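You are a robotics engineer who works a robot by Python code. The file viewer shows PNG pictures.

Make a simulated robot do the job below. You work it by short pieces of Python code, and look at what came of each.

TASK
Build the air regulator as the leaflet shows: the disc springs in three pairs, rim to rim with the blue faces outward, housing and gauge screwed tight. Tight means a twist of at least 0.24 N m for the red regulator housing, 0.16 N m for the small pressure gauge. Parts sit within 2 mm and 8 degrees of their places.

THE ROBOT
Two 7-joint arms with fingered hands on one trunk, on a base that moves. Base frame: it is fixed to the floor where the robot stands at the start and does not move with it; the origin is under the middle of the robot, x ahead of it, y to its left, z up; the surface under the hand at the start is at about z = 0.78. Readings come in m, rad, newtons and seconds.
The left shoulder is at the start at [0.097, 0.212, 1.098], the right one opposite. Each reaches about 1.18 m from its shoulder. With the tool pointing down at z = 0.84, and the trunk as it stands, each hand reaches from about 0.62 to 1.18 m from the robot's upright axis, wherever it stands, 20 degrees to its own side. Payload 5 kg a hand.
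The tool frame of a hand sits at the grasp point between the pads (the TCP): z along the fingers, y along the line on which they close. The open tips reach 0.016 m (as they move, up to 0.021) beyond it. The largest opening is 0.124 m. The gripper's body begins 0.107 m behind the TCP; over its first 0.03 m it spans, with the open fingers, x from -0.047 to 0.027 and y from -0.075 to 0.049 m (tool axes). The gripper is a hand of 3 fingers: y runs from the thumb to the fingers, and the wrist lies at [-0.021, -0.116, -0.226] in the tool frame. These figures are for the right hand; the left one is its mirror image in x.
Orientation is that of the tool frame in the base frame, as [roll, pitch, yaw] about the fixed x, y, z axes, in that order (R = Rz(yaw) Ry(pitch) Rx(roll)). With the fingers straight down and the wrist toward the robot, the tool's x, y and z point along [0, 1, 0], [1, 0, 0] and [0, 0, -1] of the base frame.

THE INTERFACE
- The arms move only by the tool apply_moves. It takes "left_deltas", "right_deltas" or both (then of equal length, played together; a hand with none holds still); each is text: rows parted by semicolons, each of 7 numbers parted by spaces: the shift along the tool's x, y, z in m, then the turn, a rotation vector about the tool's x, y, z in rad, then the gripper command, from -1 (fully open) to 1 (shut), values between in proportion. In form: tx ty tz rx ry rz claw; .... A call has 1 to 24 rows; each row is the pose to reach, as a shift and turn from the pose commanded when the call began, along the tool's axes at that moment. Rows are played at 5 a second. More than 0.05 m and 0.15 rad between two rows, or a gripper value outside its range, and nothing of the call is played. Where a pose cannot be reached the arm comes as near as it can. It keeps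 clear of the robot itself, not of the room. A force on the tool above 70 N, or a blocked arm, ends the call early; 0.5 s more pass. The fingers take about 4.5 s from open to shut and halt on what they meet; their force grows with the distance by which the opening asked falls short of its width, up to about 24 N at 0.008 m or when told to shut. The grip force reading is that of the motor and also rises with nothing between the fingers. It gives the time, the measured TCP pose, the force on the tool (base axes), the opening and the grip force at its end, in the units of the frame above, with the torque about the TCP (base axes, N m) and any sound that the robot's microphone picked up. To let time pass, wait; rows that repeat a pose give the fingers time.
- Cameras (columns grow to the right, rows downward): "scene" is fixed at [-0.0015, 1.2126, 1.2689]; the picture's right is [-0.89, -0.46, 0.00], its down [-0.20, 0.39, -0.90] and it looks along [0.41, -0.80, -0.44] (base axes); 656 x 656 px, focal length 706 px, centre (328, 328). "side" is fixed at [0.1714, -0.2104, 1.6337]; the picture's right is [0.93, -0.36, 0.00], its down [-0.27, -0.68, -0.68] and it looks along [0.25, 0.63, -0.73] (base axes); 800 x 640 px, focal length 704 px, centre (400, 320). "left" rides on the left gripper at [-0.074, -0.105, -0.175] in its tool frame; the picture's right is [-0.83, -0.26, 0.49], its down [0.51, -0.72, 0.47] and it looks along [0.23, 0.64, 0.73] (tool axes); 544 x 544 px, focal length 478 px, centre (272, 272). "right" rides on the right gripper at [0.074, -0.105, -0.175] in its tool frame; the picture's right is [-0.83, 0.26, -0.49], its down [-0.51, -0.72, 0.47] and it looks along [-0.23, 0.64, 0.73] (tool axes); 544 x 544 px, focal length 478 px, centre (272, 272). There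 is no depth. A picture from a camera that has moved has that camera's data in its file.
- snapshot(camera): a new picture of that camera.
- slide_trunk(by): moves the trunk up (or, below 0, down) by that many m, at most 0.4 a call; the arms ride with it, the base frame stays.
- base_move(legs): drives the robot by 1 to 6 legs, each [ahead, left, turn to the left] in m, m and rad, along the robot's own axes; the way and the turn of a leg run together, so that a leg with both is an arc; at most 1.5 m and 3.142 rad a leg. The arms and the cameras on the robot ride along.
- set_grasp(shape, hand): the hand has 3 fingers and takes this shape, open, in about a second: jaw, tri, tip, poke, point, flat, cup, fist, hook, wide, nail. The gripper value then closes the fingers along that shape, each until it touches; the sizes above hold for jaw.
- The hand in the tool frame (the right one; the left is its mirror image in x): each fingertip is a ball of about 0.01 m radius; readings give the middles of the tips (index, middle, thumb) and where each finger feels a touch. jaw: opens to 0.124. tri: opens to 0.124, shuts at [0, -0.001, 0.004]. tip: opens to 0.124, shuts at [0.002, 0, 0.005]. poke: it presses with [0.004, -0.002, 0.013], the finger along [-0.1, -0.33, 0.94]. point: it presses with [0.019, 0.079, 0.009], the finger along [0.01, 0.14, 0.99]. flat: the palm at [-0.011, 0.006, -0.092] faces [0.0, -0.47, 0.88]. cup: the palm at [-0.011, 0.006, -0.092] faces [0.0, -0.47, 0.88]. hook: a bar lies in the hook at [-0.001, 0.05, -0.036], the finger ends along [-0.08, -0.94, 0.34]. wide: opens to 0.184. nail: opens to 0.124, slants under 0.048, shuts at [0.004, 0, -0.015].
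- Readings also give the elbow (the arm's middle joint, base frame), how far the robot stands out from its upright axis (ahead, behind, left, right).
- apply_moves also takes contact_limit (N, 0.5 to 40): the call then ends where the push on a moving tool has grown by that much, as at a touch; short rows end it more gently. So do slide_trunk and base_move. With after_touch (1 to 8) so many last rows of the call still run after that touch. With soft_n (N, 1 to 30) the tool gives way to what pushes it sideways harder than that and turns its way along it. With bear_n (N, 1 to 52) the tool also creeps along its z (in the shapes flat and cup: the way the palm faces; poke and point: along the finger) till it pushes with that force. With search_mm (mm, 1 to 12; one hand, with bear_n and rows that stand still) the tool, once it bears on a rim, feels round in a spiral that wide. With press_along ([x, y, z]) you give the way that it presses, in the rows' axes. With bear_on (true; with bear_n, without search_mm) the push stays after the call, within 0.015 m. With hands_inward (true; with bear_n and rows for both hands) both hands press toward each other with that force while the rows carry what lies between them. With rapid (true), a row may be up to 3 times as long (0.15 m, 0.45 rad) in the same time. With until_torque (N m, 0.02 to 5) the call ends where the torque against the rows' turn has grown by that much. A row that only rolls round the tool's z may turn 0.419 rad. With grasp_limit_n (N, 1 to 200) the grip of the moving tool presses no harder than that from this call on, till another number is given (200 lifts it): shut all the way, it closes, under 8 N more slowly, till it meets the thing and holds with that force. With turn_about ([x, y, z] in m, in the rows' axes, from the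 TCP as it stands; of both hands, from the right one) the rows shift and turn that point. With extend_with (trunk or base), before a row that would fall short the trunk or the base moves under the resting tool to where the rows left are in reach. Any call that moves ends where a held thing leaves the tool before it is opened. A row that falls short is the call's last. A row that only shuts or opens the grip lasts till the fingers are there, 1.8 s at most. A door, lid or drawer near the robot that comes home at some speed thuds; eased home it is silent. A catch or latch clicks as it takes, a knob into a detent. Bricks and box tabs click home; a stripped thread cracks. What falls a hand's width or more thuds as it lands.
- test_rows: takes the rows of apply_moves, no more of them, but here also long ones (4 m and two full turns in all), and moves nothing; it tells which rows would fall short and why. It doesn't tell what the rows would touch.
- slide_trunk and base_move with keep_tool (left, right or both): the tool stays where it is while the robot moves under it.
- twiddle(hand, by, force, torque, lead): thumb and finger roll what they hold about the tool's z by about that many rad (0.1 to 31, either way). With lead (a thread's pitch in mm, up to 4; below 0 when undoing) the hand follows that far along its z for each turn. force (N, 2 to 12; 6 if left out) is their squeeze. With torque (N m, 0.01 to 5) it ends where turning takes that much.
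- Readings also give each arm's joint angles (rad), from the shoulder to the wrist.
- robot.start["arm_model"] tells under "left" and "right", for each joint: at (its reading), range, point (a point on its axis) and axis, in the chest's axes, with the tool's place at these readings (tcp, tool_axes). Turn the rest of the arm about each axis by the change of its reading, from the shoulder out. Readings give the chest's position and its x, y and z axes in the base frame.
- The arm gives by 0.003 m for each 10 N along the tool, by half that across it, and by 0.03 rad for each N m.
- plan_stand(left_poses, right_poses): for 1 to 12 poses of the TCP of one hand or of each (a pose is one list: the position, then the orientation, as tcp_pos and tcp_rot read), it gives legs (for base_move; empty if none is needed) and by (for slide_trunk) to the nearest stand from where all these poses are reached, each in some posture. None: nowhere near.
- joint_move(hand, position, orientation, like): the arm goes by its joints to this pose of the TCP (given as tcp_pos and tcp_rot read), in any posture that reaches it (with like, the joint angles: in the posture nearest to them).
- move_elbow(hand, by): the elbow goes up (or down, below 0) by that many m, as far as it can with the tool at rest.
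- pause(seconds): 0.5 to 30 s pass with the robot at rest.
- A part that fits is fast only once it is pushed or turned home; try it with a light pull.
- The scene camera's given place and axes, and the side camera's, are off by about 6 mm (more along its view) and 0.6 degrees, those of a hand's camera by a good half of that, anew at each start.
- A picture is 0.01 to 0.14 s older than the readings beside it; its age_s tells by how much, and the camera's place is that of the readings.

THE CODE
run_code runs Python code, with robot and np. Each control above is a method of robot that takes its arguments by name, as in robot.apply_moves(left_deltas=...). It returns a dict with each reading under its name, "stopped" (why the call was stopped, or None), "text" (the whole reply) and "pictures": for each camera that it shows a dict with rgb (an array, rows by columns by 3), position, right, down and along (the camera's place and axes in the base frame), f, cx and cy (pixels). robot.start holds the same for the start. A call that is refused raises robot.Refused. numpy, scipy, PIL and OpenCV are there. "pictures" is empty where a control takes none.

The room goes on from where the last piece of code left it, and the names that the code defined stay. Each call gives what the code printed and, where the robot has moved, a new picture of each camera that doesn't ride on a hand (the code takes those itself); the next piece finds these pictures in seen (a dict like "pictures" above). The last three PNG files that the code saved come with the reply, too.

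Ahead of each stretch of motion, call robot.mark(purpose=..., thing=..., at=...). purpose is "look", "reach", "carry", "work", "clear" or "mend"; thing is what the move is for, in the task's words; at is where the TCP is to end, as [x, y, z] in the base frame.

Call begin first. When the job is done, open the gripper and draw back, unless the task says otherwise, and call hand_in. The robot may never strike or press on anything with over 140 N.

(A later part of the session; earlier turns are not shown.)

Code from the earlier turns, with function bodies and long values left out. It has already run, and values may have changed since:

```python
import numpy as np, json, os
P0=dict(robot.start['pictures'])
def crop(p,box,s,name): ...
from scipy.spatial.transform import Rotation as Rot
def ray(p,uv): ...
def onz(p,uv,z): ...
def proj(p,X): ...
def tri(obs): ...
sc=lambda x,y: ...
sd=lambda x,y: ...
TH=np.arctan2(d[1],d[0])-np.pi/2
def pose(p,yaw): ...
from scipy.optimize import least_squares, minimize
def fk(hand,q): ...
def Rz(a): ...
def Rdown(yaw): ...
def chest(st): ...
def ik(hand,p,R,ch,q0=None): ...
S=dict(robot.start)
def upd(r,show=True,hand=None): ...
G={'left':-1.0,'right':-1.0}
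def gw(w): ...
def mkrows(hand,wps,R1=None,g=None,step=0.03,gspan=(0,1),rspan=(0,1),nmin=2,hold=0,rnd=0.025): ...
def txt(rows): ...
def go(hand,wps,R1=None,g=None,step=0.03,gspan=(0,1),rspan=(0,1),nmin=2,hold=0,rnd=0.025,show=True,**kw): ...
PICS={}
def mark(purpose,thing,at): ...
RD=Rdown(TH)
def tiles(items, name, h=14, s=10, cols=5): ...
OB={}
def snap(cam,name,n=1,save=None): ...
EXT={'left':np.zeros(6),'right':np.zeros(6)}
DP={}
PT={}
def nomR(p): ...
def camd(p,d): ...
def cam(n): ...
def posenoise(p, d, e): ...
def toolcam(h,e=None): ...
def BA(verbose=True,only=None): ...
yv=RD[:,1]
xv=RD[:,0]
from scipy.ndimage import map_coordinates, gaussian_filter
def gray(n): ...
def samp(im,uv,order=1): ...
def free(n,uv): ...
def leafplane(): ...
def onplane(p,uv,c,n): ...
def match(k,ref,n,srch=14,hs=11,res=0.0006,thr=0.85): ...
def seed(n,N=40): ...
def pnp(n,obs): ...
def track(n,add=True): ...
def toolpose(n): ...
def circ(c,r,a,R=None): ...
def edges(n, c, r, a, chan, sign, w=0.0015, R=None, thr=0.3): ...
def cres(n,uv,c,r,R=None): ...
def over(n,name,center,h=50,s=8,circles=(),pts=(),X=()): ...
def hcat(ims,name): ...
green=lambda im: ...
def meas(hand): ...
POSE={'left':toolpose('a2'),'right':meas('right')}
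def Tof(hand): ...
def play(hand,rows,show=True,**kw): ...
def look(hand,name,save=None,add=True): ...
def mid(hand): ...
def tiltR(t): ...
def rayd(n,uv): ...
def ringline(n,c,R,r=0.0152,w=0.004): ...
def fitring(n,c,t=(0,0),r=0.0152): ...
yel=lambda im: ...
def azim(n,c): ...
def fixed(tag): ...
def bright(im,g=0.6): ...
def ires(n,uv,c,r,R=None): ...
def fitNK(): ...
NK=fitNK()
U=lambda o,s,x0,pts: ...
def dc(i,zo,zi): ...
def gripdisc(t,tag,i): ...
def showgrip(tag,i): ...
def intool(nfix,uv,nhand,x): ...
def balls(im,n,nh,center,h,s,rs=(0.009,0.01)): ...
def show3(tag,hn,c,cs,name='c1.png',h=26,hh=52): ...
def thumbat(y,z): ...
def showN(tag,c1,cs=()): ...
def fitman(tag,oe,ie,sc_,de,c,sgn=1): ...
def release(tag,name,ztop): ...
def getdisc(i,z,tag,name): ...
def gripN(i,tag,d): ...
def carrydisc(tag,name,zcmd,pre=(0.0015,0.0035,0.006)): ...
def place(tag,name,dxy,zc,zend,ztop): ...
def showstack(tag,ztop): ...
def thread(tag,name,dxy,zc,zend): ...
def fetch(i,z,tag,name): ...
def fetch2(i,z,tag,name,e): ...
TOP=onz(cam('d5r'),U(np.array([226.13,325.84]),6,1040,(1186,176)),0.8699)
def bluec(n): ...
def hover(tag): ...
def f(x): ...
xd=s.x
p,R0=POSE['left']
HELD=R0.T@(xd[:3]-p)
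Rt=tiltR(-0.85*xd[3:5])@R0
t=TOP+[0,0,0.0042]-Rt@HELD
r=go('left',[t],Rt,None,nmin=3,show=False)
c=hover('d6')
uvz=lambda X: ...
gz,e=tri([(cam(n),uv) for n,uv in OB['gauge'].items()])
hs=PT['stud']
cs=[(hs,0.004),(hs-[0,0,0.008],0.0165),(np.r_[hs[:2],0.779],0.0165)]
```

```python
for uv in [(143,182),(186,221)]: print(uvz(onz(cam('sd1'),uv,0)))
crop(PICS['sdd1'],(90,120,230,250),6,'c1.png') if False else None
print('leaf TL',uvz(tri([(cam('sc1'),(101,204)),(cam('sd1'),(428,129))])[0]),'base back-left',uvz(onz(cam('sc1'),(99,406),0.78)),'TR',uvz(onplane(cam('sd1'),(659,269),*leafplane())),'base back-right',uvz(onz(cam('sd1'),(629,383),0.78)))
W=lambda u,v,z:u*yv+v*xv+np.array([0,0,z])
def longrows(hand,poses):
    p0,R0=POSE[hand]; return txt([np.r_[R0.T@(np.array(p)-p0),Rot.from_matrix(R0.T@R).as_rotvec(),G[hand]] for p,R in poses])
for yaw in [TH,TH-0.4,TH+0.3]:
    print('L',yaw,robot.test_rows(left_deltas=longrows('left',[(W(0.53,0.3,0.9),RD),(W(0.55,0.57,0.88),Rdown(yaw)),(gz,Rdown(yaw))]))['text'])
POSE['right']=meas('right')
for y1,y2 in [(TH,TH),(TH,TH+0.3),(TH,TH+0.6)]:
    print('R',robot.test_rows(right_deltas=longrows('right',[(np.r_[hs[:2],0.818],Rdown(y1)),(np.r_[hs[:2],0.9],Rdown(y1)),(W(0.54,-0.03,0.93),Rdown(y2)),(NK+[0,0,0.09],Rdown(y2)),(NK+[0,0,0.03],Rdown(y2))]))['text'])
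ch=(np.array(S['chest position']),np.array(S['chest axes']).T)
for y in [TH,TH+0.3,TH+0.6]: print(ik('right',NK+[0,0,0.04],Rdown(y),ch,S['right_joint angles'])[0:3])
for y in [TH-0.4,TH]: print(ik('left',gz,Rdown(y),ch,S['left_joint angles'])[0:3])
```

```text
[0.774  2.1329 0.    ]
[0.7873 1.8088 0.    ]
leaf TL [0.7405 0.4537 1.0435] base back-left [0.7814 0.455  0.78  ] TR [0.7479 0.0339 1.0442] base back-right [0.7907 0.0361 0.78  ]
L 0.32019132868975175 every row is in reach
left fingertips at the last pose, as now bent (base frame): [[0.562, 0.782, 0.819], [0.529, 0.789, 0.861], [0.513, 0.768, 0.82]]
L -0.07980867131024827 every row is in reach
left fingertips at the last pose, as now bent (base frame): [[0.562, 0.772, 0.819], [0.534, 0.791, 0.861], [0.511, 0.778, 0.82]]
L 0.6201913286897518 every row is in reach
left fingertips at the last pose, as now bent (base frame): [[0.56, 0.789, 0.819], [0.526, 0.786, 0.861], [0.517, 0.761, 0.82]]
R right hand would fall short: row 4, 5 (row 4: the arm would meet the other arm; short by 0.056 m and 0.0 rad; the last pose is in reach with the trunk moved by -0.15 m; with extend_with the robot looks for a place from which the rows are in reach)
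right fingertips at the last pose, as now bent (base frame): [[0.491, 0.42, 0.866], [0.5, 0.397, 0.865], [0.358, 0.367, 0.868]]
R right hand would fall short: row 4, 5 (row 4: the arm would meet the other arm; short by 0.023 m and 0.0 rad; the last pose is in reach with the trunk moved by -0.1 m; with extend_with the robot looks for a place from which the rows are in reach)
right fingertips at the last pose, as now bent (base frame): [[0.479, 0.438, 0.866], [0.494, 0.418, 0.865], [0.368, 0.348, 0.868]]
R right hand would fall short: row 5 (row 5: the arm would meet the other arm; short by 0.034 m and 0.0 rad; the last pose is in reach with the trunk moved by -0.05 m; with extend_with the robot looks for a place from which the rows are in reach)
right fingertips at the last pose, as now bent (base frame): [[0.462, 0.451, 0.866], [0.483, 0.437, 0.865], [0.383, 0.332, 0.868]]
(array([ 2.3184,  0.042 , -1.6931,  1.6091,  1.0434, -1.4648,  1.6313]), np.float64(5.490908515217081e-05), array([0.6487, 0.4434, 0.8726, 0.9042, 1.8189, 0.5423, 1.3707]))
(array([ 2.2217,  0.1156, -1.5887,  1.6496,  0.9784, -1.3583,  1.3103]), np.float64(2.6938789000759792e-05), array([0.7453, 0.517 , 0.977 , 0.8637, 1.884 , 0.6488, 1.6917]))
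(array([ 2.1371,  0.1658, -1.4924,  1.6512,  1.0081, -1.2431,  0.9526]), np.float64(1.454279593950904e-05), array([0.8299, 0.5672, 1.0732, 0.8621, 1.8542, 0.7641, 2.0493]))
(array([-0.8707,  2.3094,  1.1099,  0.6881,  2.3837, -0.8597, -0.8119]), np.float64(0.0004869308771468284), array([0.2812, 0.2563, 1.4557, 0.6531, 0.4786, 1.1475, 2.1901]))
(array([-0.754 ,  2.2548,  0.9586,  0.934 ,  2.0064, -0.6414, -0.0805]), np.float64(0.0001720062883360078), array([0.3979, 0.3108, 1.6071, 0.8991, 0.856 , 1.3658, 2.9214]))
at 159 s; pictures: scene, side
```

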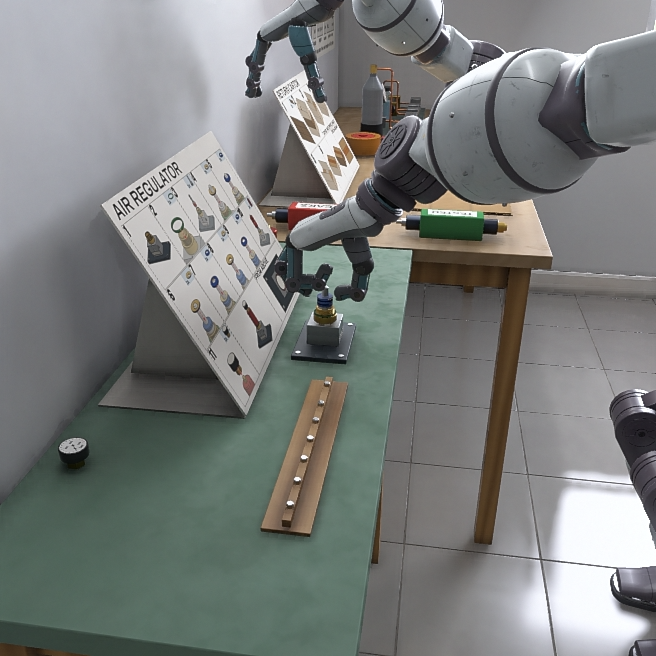

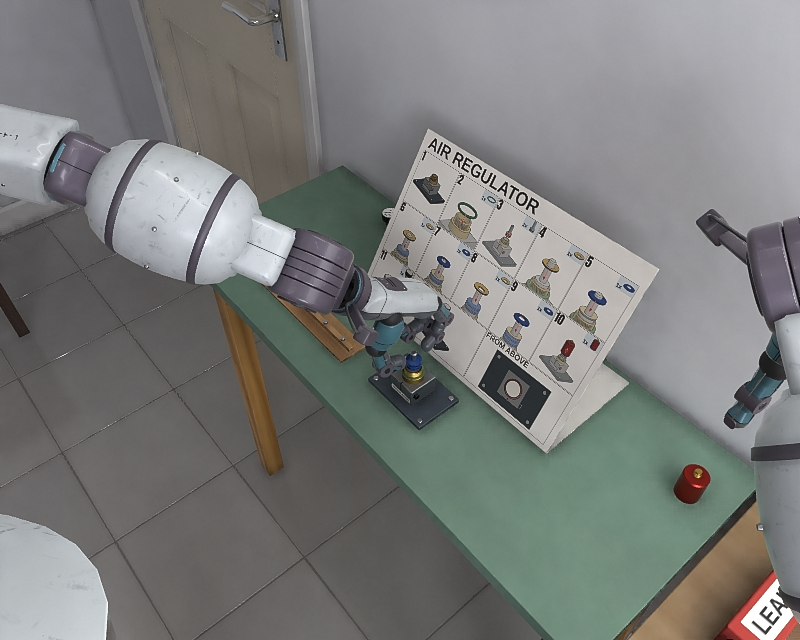

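```python
n='sdd1'
imgs=[bright(over('sd7',None,(165,190),45,8),0.7),bright(over('sd6',None,(165,190),45,8),0.7)]
import glob; fl=sorted(glob.glob('pics/*side*')); print(fl[:8])
PICS['sd0']=dict(P0['side'],cam='side'); DP['sd0']=DP['sd1']
hcat([bright(over('sd0',None,(175,200),45,8),0.7),bright(over('sd6',None,(175,200),45,8),0.7)],'c1.png')
print([uvz(onz(cam('sd1'),uv,0.779)) for uv in [(342.5,165.3),(764,481),(179,243),(608,640)]])
for x in (0.01,0.024): print(intool('sc6',(143,510),'b1',x),intool('sc6',(139,432),'b1',x))
bright(over('b2',None,(60,120),60,7),0.7).save('c2.png')
crop(PICS['scd6r'],(200,0,420,220),4,'c3.png')
```

```text
['pics/000_side.json', 'pics/000_side.png', 'pics/001_side.json', 'pics/001_side.png', 'pics/040_side.json', 'pics/040_side.png', 'pics/042_side.json', 'pics/042_side.png']
[array([0.7986, 0.7804, 0.779 ]), array([ 0.7958, -0.1875,  0.779 ]), array([0.4187, 0.7766, 0.779 ]), array([ 0.4668, -0.1844,  0.779 ])]
[ 0.01    0.0602 -0.018 ] [ 0.01    0.0542 -0.0981]
[ 0.024  0.053 -0.031] [ 0.024   0.0472 -0.1085]
at 159 s; pictures: c1.png, c2.png, c3.png
```

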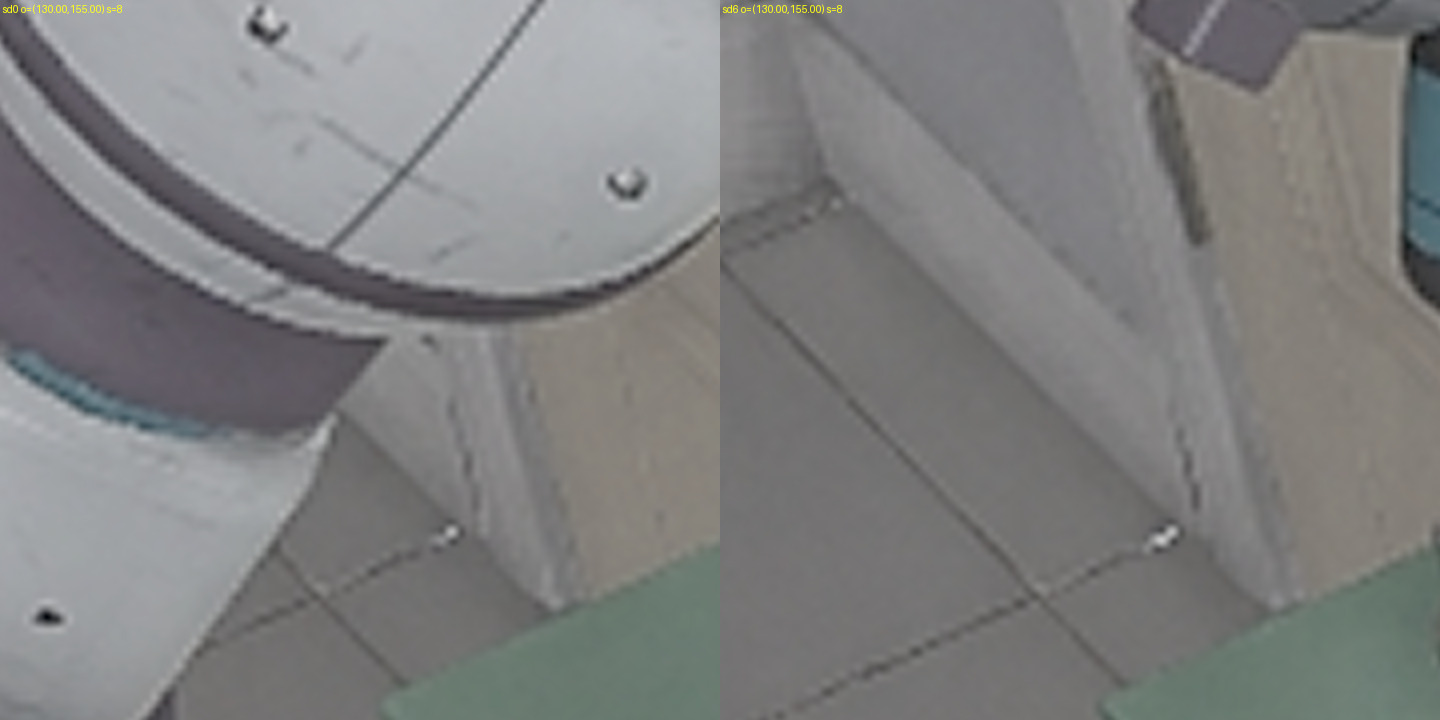

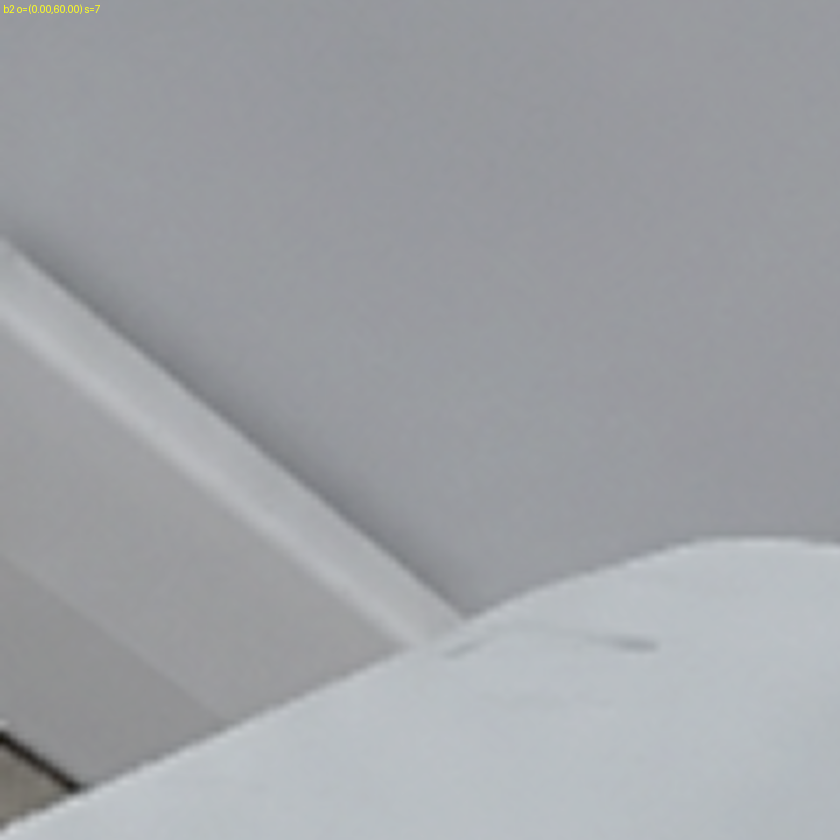

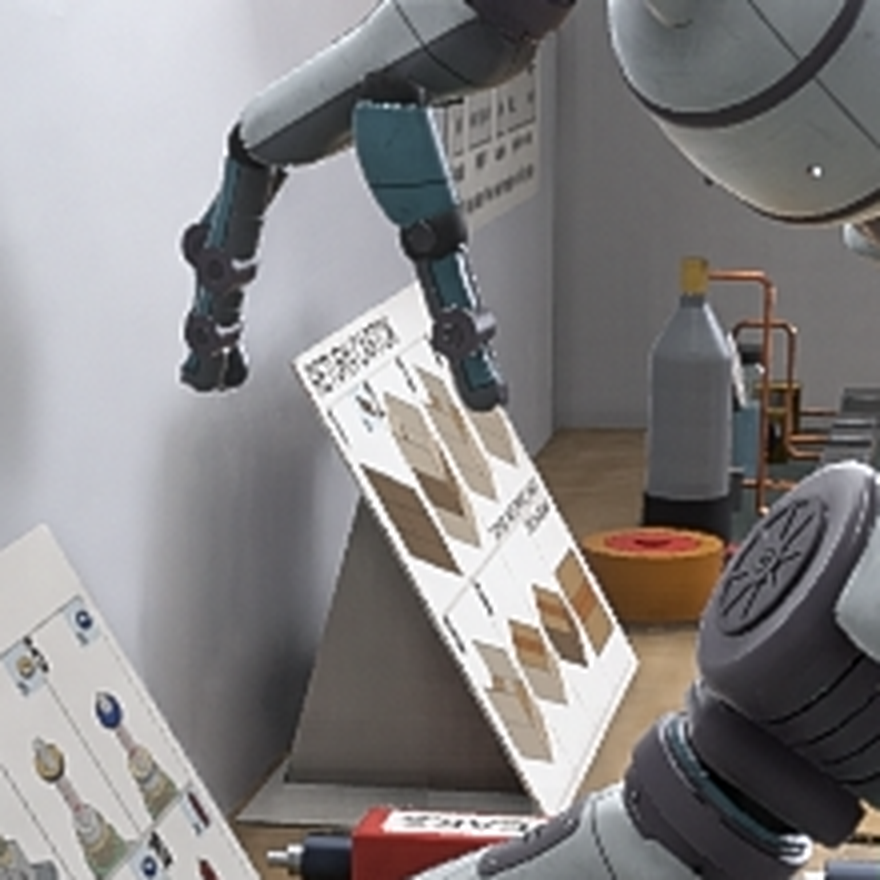

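```python
fixed('H0'); snap('right','rH0',save='r.png')
crop(PICS['scH0'],(0,0,656,656),1.6,'a.png'); crop(PICS['sdH0'],(0,0,800,640),1.5,'b.png')
print(S['text'])
print(EXT)
```

```text
clock: 159.2
left_tcp_pos: [0.4271, 0.3951, 0.8511]
left_tcp_rot: [3.1, 0.089, 1.886]
left_ft_force: [0.4, 0.8, 0.0]
left_mean force: [-0.05, 0.0, 0.09]
left_moment: [-0.01, -0.01, -0.02]
left_gripper_width: 0.031
left_gripper_force: 0.0
left_shape: nail
left_fingertips: [[-0.0039, 0.025, -0.0151], [0.0128, -0.0037, -0.058], [-0.0019, -0.0261, -0.0163]]
left_joint angles: [-0.34, 2.103, 0.754, 2.094, 1.011, -0.792, 1.328]
left_elbow: [-0.0691, 0.594, 1.2258]
right_tcp_pos: [0.6928, 0.042, 1.0757]
right_tcp_rot: [-3.141, 0.003, 1.576]
right_ft_force: [-0.2, -0.3, -0.3]
right_mean force: [0.06, -0.02, -0.2]
right_moment: [0.01, 0.04, 0.01]
right_gripper_width: 0.1237
right_gripper_force: 0.2
right_shape: jaw
right_fingertips: [[0.0085, 0.0712, 0.0049], [-0.0161, 0.0721, 0.0056], [-0.0001, -0.0718, 0.0016]]
right_joint angles: [2.107, 0.557, -0.997, 1.593, 0.85, -1.847, 1.049]
right_elbow: [0.4484, -0.3445, 1.08]
left joints allow a turn about the tool's z of: [0.524, -2.094]
trunk travel left (down, up): [-0.287, 0.276]
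robot x, y, heading: [-0.1823, -0.0951, 0.325]
stands out: [0.963, 0.296, 0.706, 0.535]
chest position: [-0.1087, -0.0661, 1.1089]
chest axes: [[0.7711, 0.2583, -0.582], [-0.3177, 0.9482, 0.0], [0.5519, 0.1849, 0.8132]]
{'left': array([-0.0003, -0.0011, -0.0027,  0.0022, -0.0007, -0.0055]), 'right': array([ 0.0022, -0.0007,  0.0033,  0.0012,  0.0029, -0.0004])}
at 159 s; pictures: r.png, a.png, b.png
```

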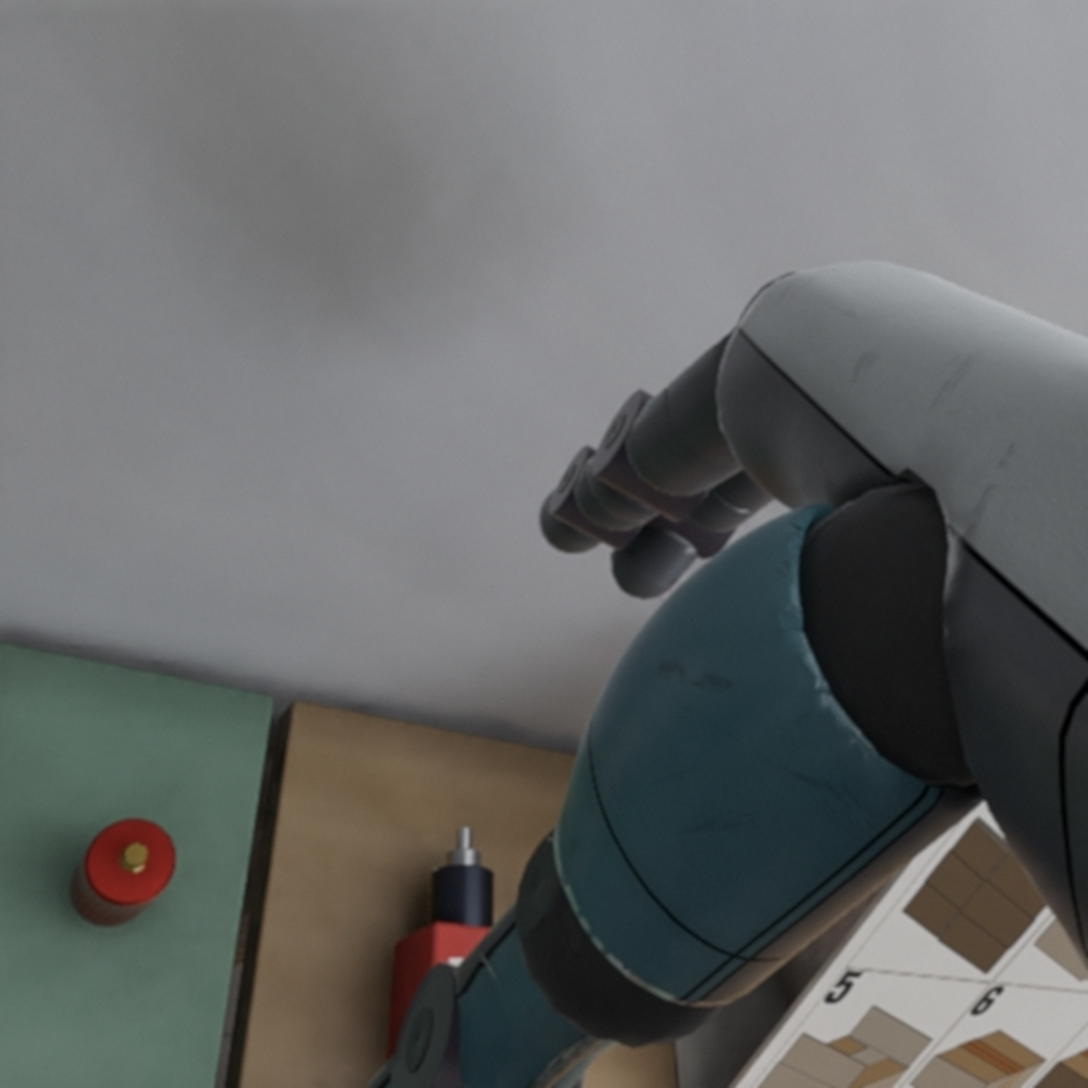

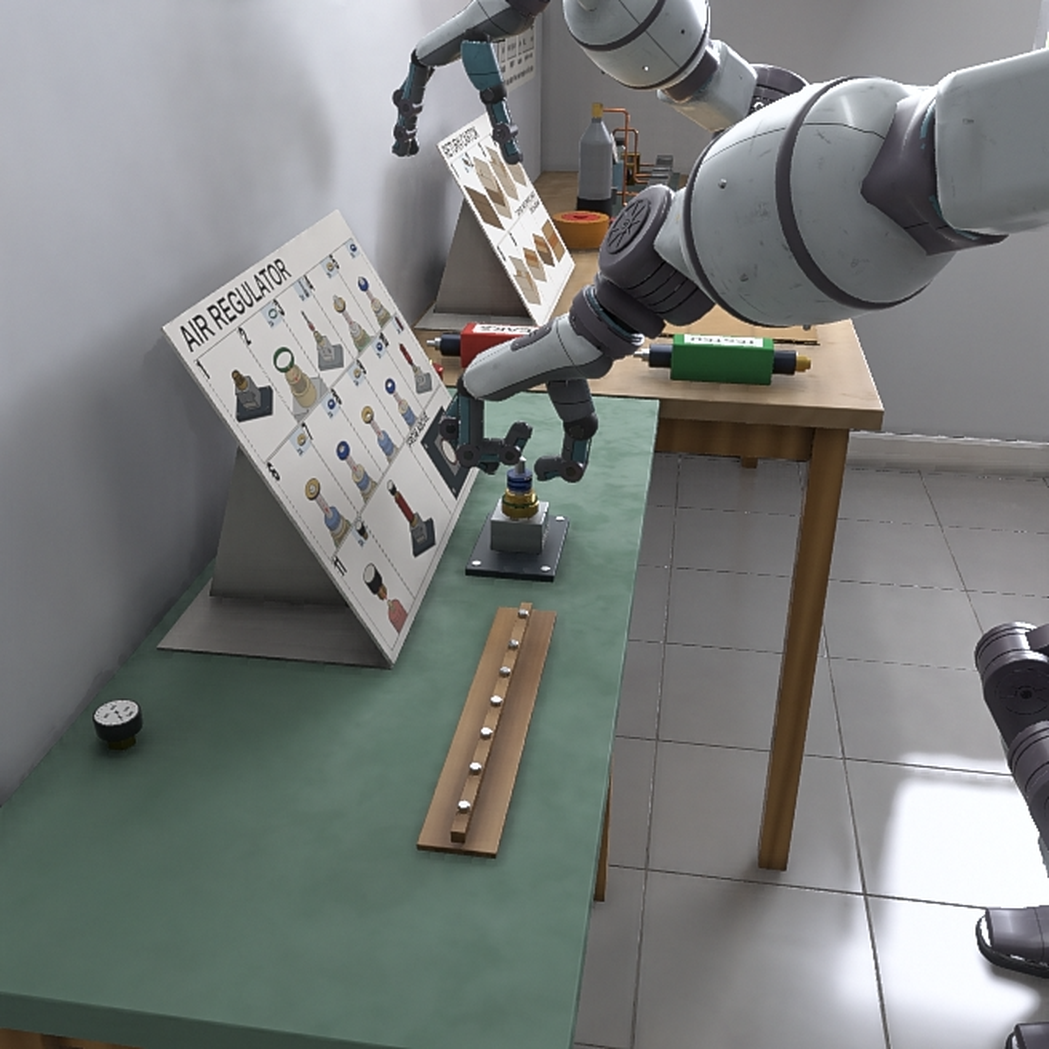

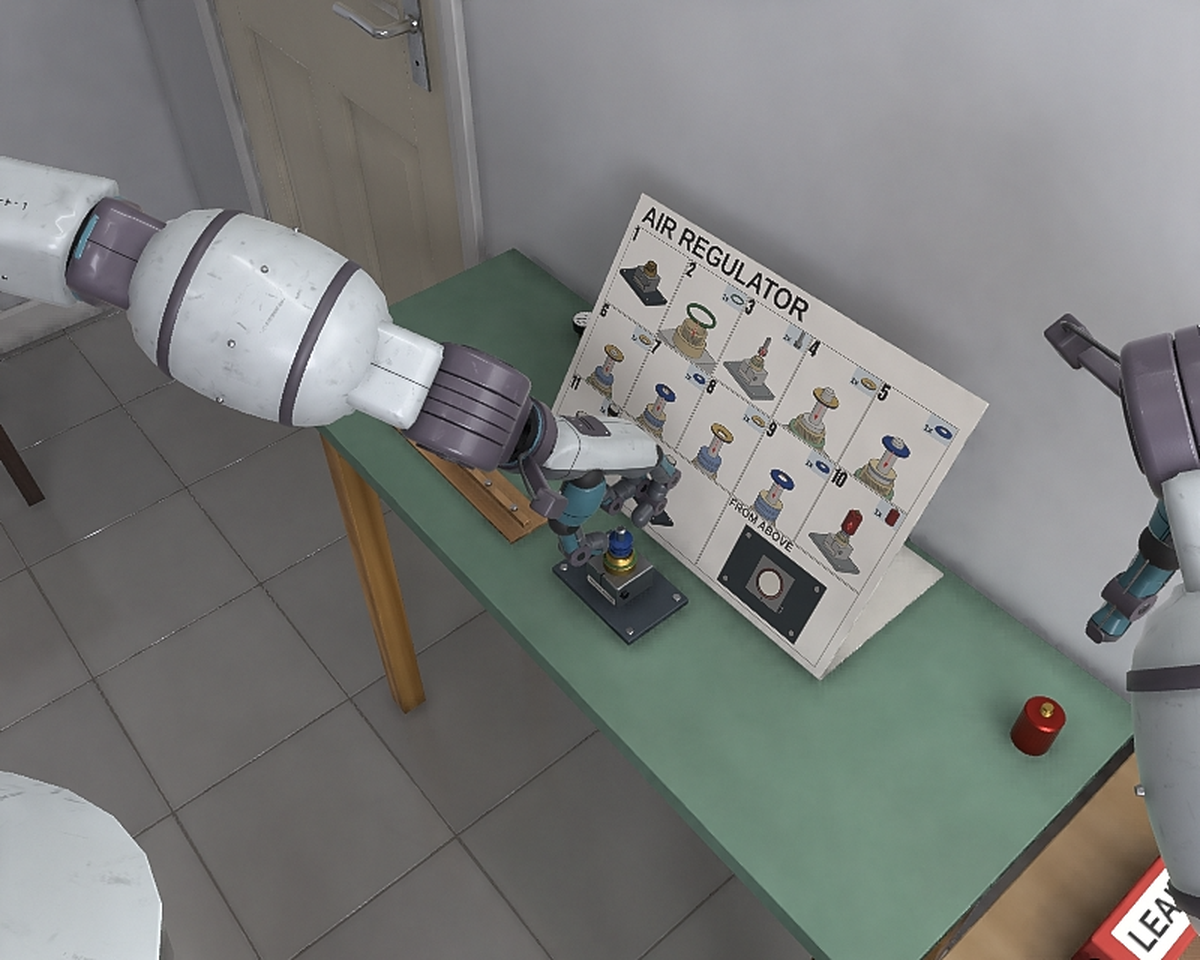

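```python
for uv in [(144,177.5),(188,220),(203,230)]:
    print(uvz(onz(cam('sdH0'),uv,0)))
H0=np.array([0.703,0.0957,0.824])
cs=[(H0,0.017),(np.r_[H0[:2],0.779],0.017),(np.r_[H0[:2],0.834],0.005)]
hcat([bright(over('sdH0',None,H0-[0,0,0.015],32,10,cs),0.7),bright(over('rH0',None,H0-[0,0,0.015],40,8,cs),0.6)],'c1.png')
print([k for k in PICS if k.startswith('sd')][:8])
crop(PICS['sd1'],(0,0,400,320),3,'a.png')
```

```text
[0.7902 2.1578 0.    ]
[0.7957 1.8093 0.    ]
[0.8098 1.723  0.    ]
['sd1', 'sd2', 'sd3', 'sd4', 'sd5', 'sd6', 'sd7', 'sd8']
at 159 s; pictures: c1.png, a.png
```

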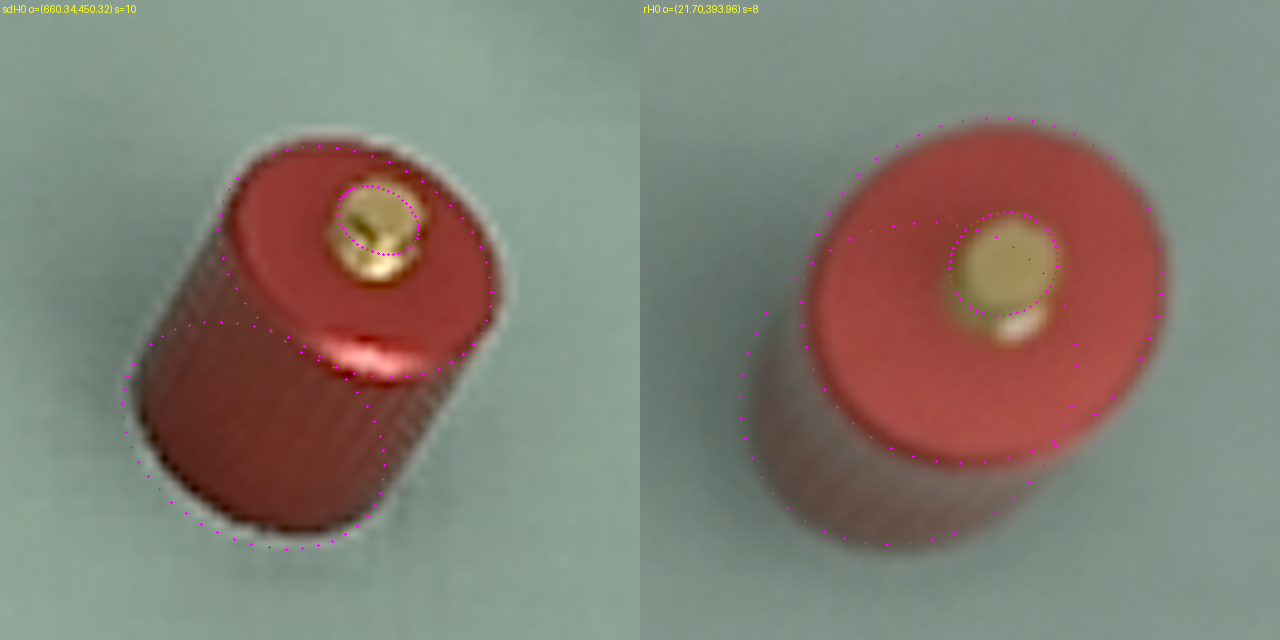

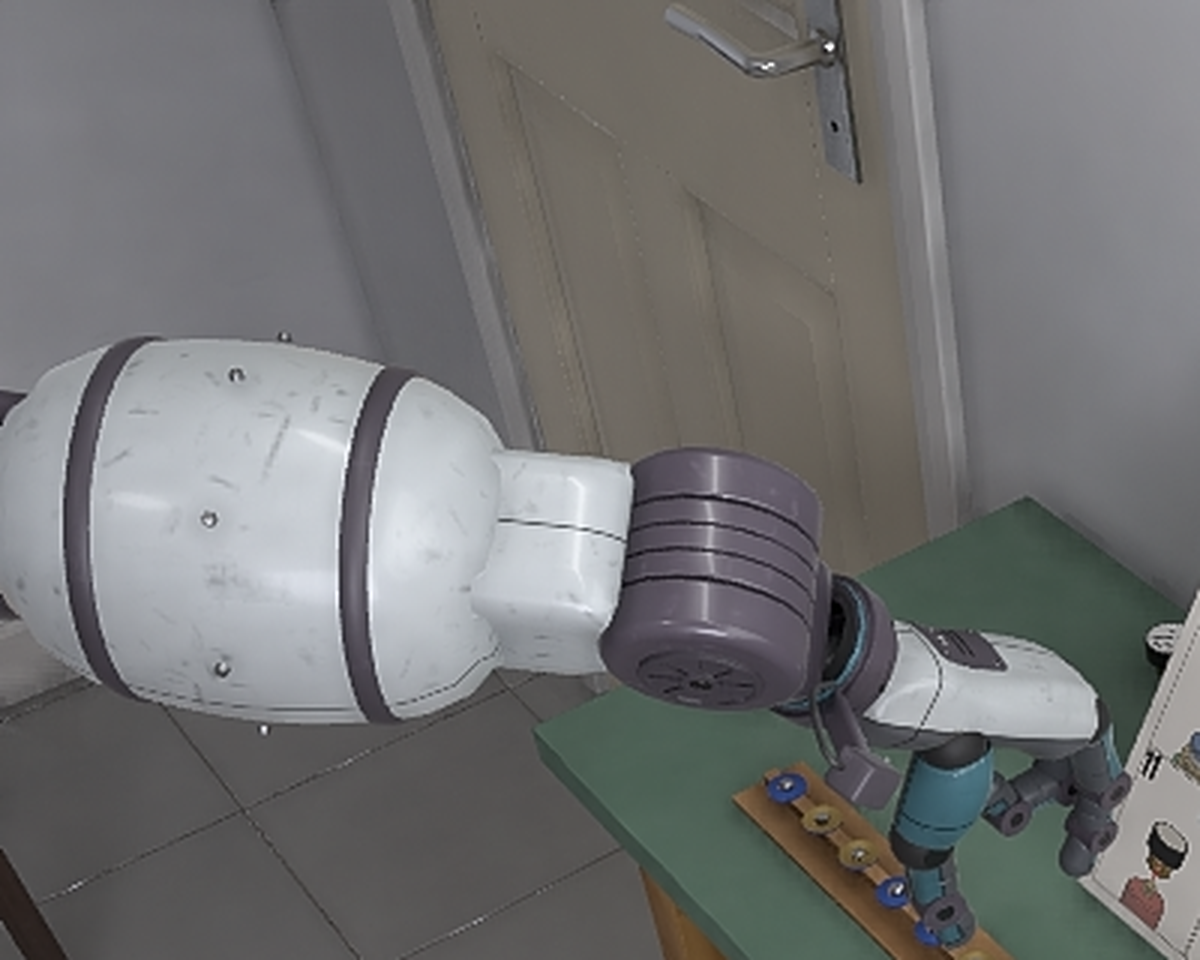

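```python
def go2(L,Rr,show=True,**kw):
    n=max(len(mkrows('left',**L)),len(mkrows('right',**Rr)))
    rows={'left':mkrows('left',nmin=n,**L),'right':mkrows('right',nmin=n,**Rr)}
    r=robot.apply_moves(left_deltas=txt(rows['left']),right_deltas=txt(rows['right']),**kw); upd(r,show)
    for hand in rows:
        G[hand]=float(rows[hand][-1][6]); p0,R0=POSE[hand]; l=np.array(rows[hand][-1],float); pp=p0+R0@l[:3]; Rp=R0@Rot.from_rotvec(l[3:6]).as_matrix(); pm,Rm=meas(hand)
        if r['stopped'] or np.linalg.norm(pm-pp)>0.004: POSE[hand]=(pm,Rm)
        else: POSE[hand]=(pp+0.3*(pm-pp),Rp@Rot.from_rotvec(0.3*Rot.from_matrix(Rp.T@Rm).as_rotvec()).as_matrix())
        print(hand,'pred',pp,'stopped',r['stopped'])
    return r
print(POSE.keys())
HP=np.array([0.7032,0.0965])
mark('reach','red regulator housing',np.r_[HP,0.808])
upd(robot.set_grasp(shape='tip',hand='right'),False); G['right']=-1; POSE['right']=meas('right')
p0=POSE['left'][0]
L=dict(wps=[np.r_[p0[:2],0.895]+xv*0.006,W(0.53,0.33,0.92),W(0.56,0.50,0.92),W(0.62,0.57,0.91)],R1=RD,step=0.035,rspan=(0.1,1))
Rr=dict(wps=[np.r_[HP,0.865]],R1=RD,g=gw(0.056),step=0.035)
print(robot.test_rows(left_deltas=txt(mkrows('left',**L)))['text'])
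r=go2(L,Rr)
snap('right','rH1',save='r.png'); fixed('H1')
```

```text
dict_keys(['left', 'right'])
every row is in reach
left fingertips at the last pose, as now bent (base frame): [[0.435, 0.74, 0.926], [0.402, 0.747, 0.968], [0.386, 0.725, 0.927]]
clock: 164.3
left_tcp_pos: [0.4094, 0.736, 0.9113]
left_tcp_rot: [-3.137, -0.004, 1.894]
left_ft_force: [-0.4, -0.3, -0.3]
left_moment: [0.0, 0.02, 0.05]
left_gripper_width: 0.0311
left_gripper_force: 0.0
left_shape: nail
left_fingertips: [[-0.0039, 0.025, -0.0151], [0.0128, -0.0037, -0.058], [-0.0019, -0.0261, -0.0163]]
left_joint angles: [-0.283, 1.965, 0.733, 1.447, 1.714, -0.77, 0.202]
left_elbow: [-0.13, 0.6067, 1.208]
right_tcp_pos: [0.702, 0.0959, 0.8652]
right_tcp_rot: [3.139, 0.001, 1.887]
right_ft_force: [-0.4, 0.3, 0.3]
right_moment: [-0.04, 0.0, 0.04]
right_gripper_width: 0.0556
right_gripper_force: 0.0
right_shape: tip
right_fingertips: [[-0.0006, 0.0366, 0.0049], [-0.0132, -0.0039, -0.0554], [-0.0004, -0.0384, 0.0022]]
right_joint angles: [1.854, 0.569, -1.086, 1.599, 0.775, -1.456, 0.878]
right_elbow: [0.4302, -0.3518, 0.9756]
left joints allow a turn about the tool's z of: [1.745, -2.793]
right joints allow a turn about the tool's z of: [2.618, -2.618]
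trunk travel left (down, up): [-0.287, 0.276]
robot x, y, heading: [-0.1824, -0.0951, 0.325]
stands out: [0.967, 0.296, 0.735, 0.537]
chest position: [-0.1087, -0.0661, 1.1087]
chest axes: [[0.771, 0.2583, -0.5821], [-0.3177, 0.9482, 0.0], [0.5519, 0.1849, 0.8131]]
left pred [0.4091 0.7362 0.91  ] stopped None
right pred [0.7032 0.0965 0.865 ] stopped None
at 164 s; pictures: scene, side, r.png
```

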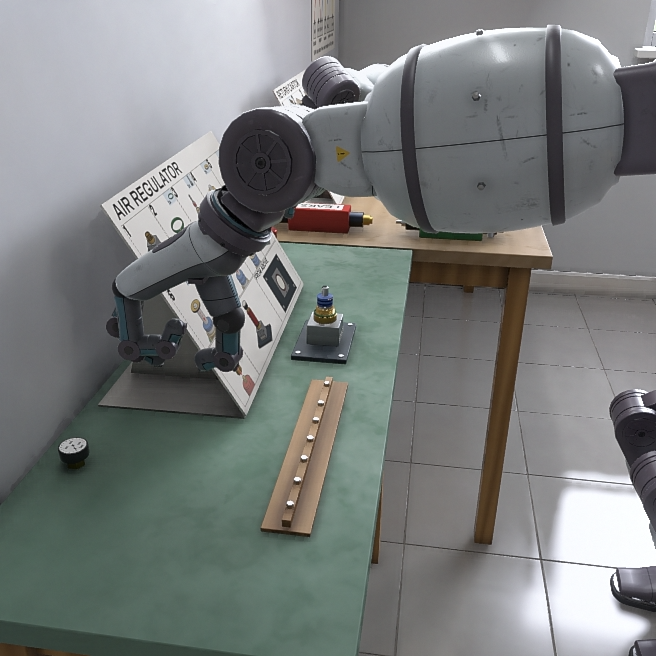

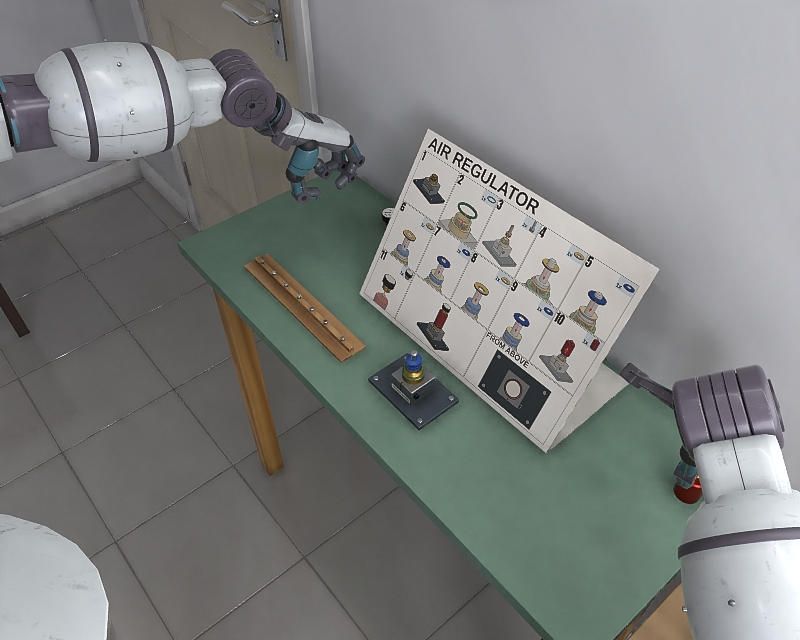

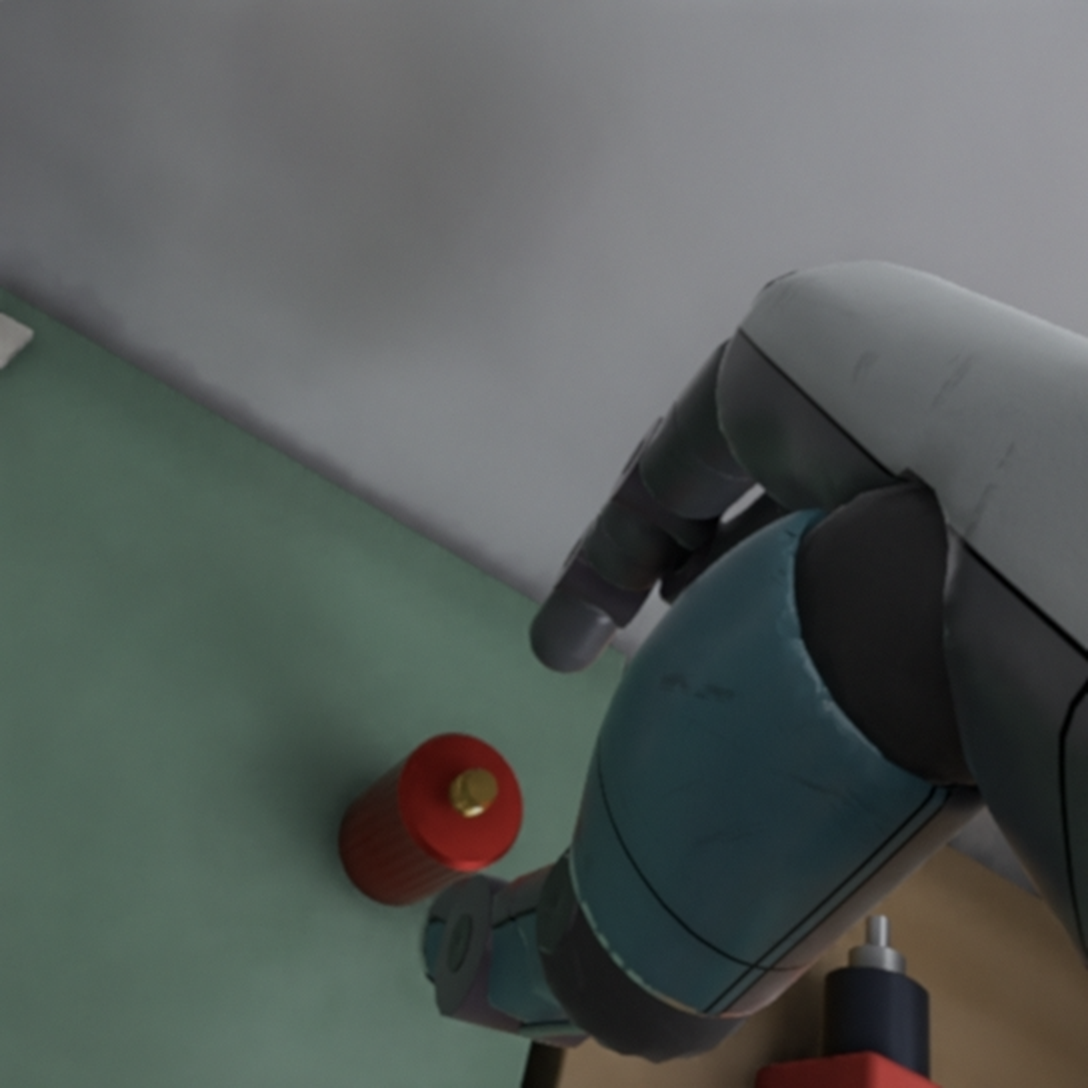

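```python
H0=np.array([0.7032,0.0965,0.8245])
cs=[(H0,0.0165),(np.r_[H0[:2],0.779],0.0165),(np.r_[H0[:2],0.834],0.005)]
p,R=meas('right'); ft=p+R@np.array(S['right_fingertips'][0])
c=cam('rH1'); d=ft-c['position']; d/=np.linalg.norm(d); Rb=Rot.align_vectors([d],[[0,0,1]])[0].as_matrix()
hcat([bright(over('rH1',None,H0-[0,0,0.015],64,5,cs),0.6),bright(over('rH1',None,ft,40,8,[(ft,0.01,Rb)]),0.6)],'c1.png')
hcat([bright(over('scH1',None,np.r_[NK,0.845],32,10),0.8),bright(over('sdH1',None,np.r_[NK,0.845],32,10),0.7)],'c2.png')
```

```text
at 164 s; pictures: c1.png, c2.png
```

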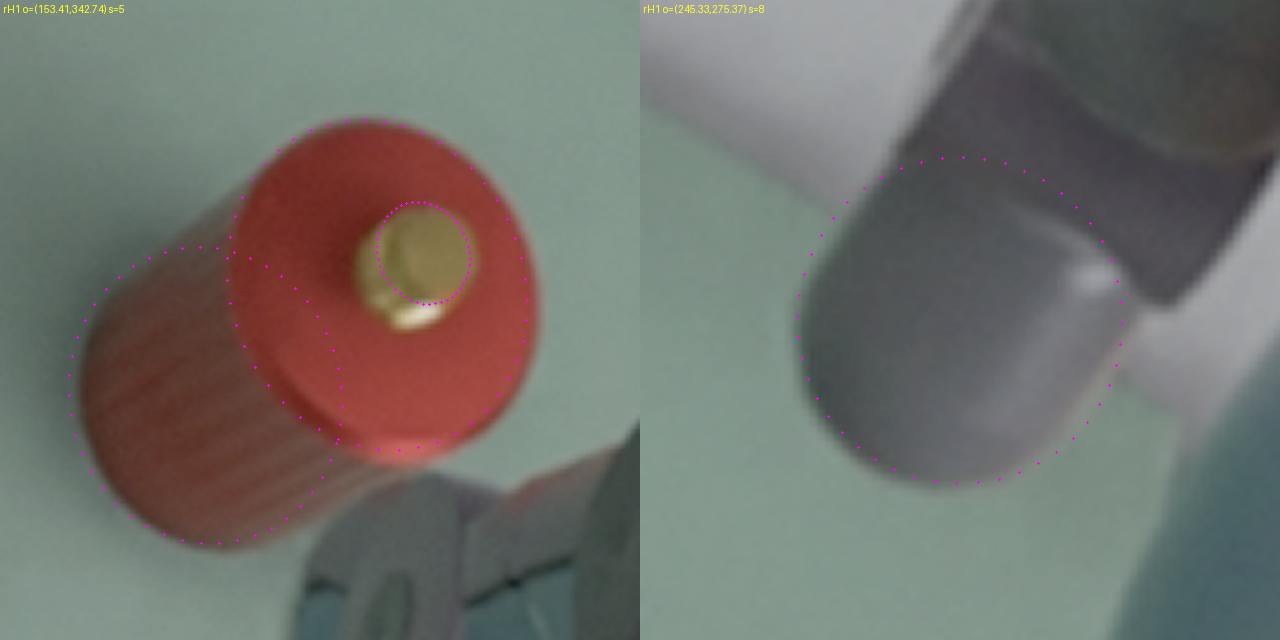

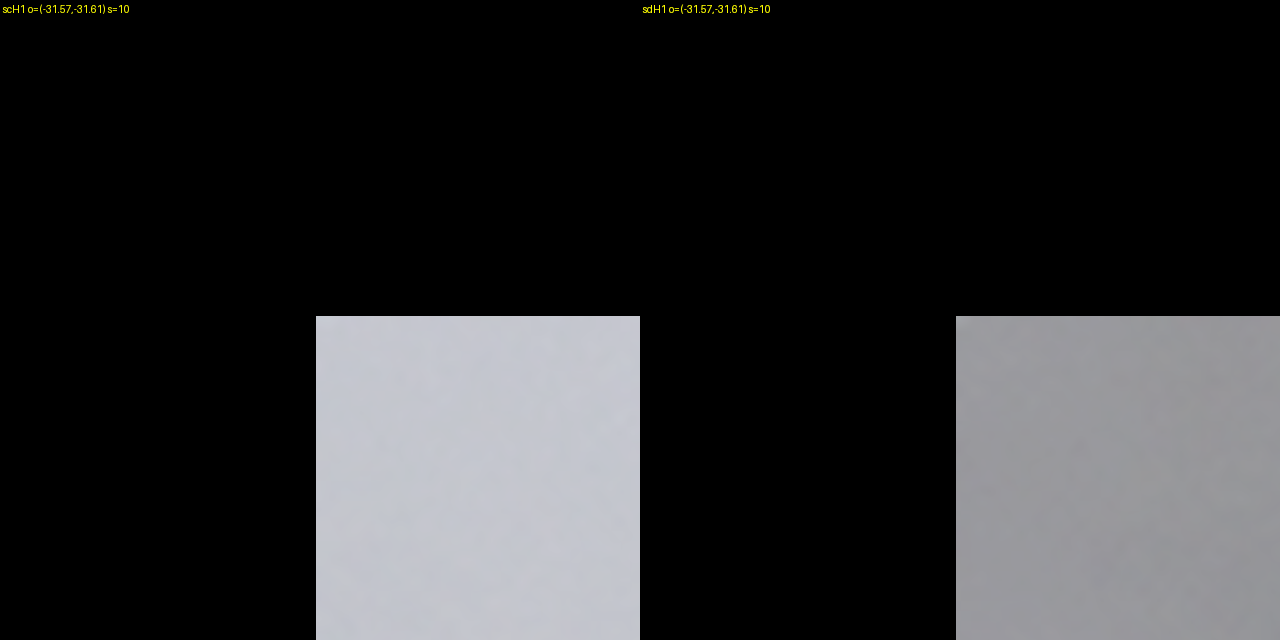

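```python
red=lambda a:a[...,1]-a[...,0]
def cylsil(n,c,R,r,h,cham=0.001):
    # silhouette (convex hull) of cylinder with top centre c, axis R[:,2] up
    from scipy.spatial import ConvexHull
    a=np.linspace(0,2*np.pi,120,endpoint=False); ax=R[:,2]
    P=np.vstack([circ(c,r-cham,a,R),circ(c-ax*cham,r,a,R),circ(c-ax*h,r,a,R)])
    q=proj(cam(n),P); return q[ConvexHull(q).vertices]
def polyres(q,uv):
    t=np.roll(q,-1,0)-q; t/=np.linalg.norm(t,axis=1)[:,None]; nr=np.c_[t[:,1],-t[:,0]]
    return ((uv[:,None]-q[None])*nr[None]).sum(2).max(1)
def siledges(n,q,chan,w=4,step=1.5,thr=0.35):
    im=gaussian_filter(chan(PICS[n]['rgb'].astype(float)),0.6); qq=np.vstack([q,q[:1]]); s=np.r_[0,np.cumsum(np.linalg.norm(np.diff(qq,axis=0),axis=1))]
    P=lambda x:np.array([np.interp(x%s[-1],s,qq[:,j]) for j in range(2)]); out=[];st=[]; t=np.linspace(-w,w,81)
    for x in np.arange(0,s[-1],step):
        d=P(x+0.5)-P(x-0.5); d/=np.linalg.norm(d); uv=P(x)+np.outer(t,[d[1],-d[0]]); g=gaussian_filter(np.gradient(samp(im,uv)),5,mode='nearest'); i=g.argmax()
        if 0<i<80: out.append(uv[i]); st.append(g[i])
    out=np.array(out);st=np.array(st); return out[st>thr*np.percentile(st,80)]
E={n:siledges(n,cylsil(n,H0,np.eye(3),0.0167,0.0455),lambda a:a[...,1]) for n in('rH1','rH0','sdH0')}
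for n in E:
    f=lambda x:polyres(cylsil(n,np.array([x[0],x[1],0.779+x[3]]),np.eye(3),x[2],x[3]),E[n])
    s=least_squares(f,[*H0[:2],0.0167,0.0455],x_scale=0.001,loss='soft_l1',f_scale=0.3); print(n,s.x.round(5),np.median(abs(s.fun)))
print(POSE['right'][0],meas('right')[0])
hcat([bright(over('scH1',None,np.r_[NK[:2],0.845],32,10),0.8),bright(over('sdH1',None,np.r_[NK[:2],0.845],32,10),0.7)],'c2.png')
```

```text
rH1 [0.7043 0.0952 0.0172 0.0447] 0.10579085365266483
rH0 [0.7024 0.0949 0.017  0.0473] 0.12910807737285263
sdH0 [0.7056 0.0967 0.0171 0.0447] 0.06397204136169643
[0.7028 0.0963 0.8651] [0.702  0.0959 0.8652]
at 164 s; pictures: c2.png
```

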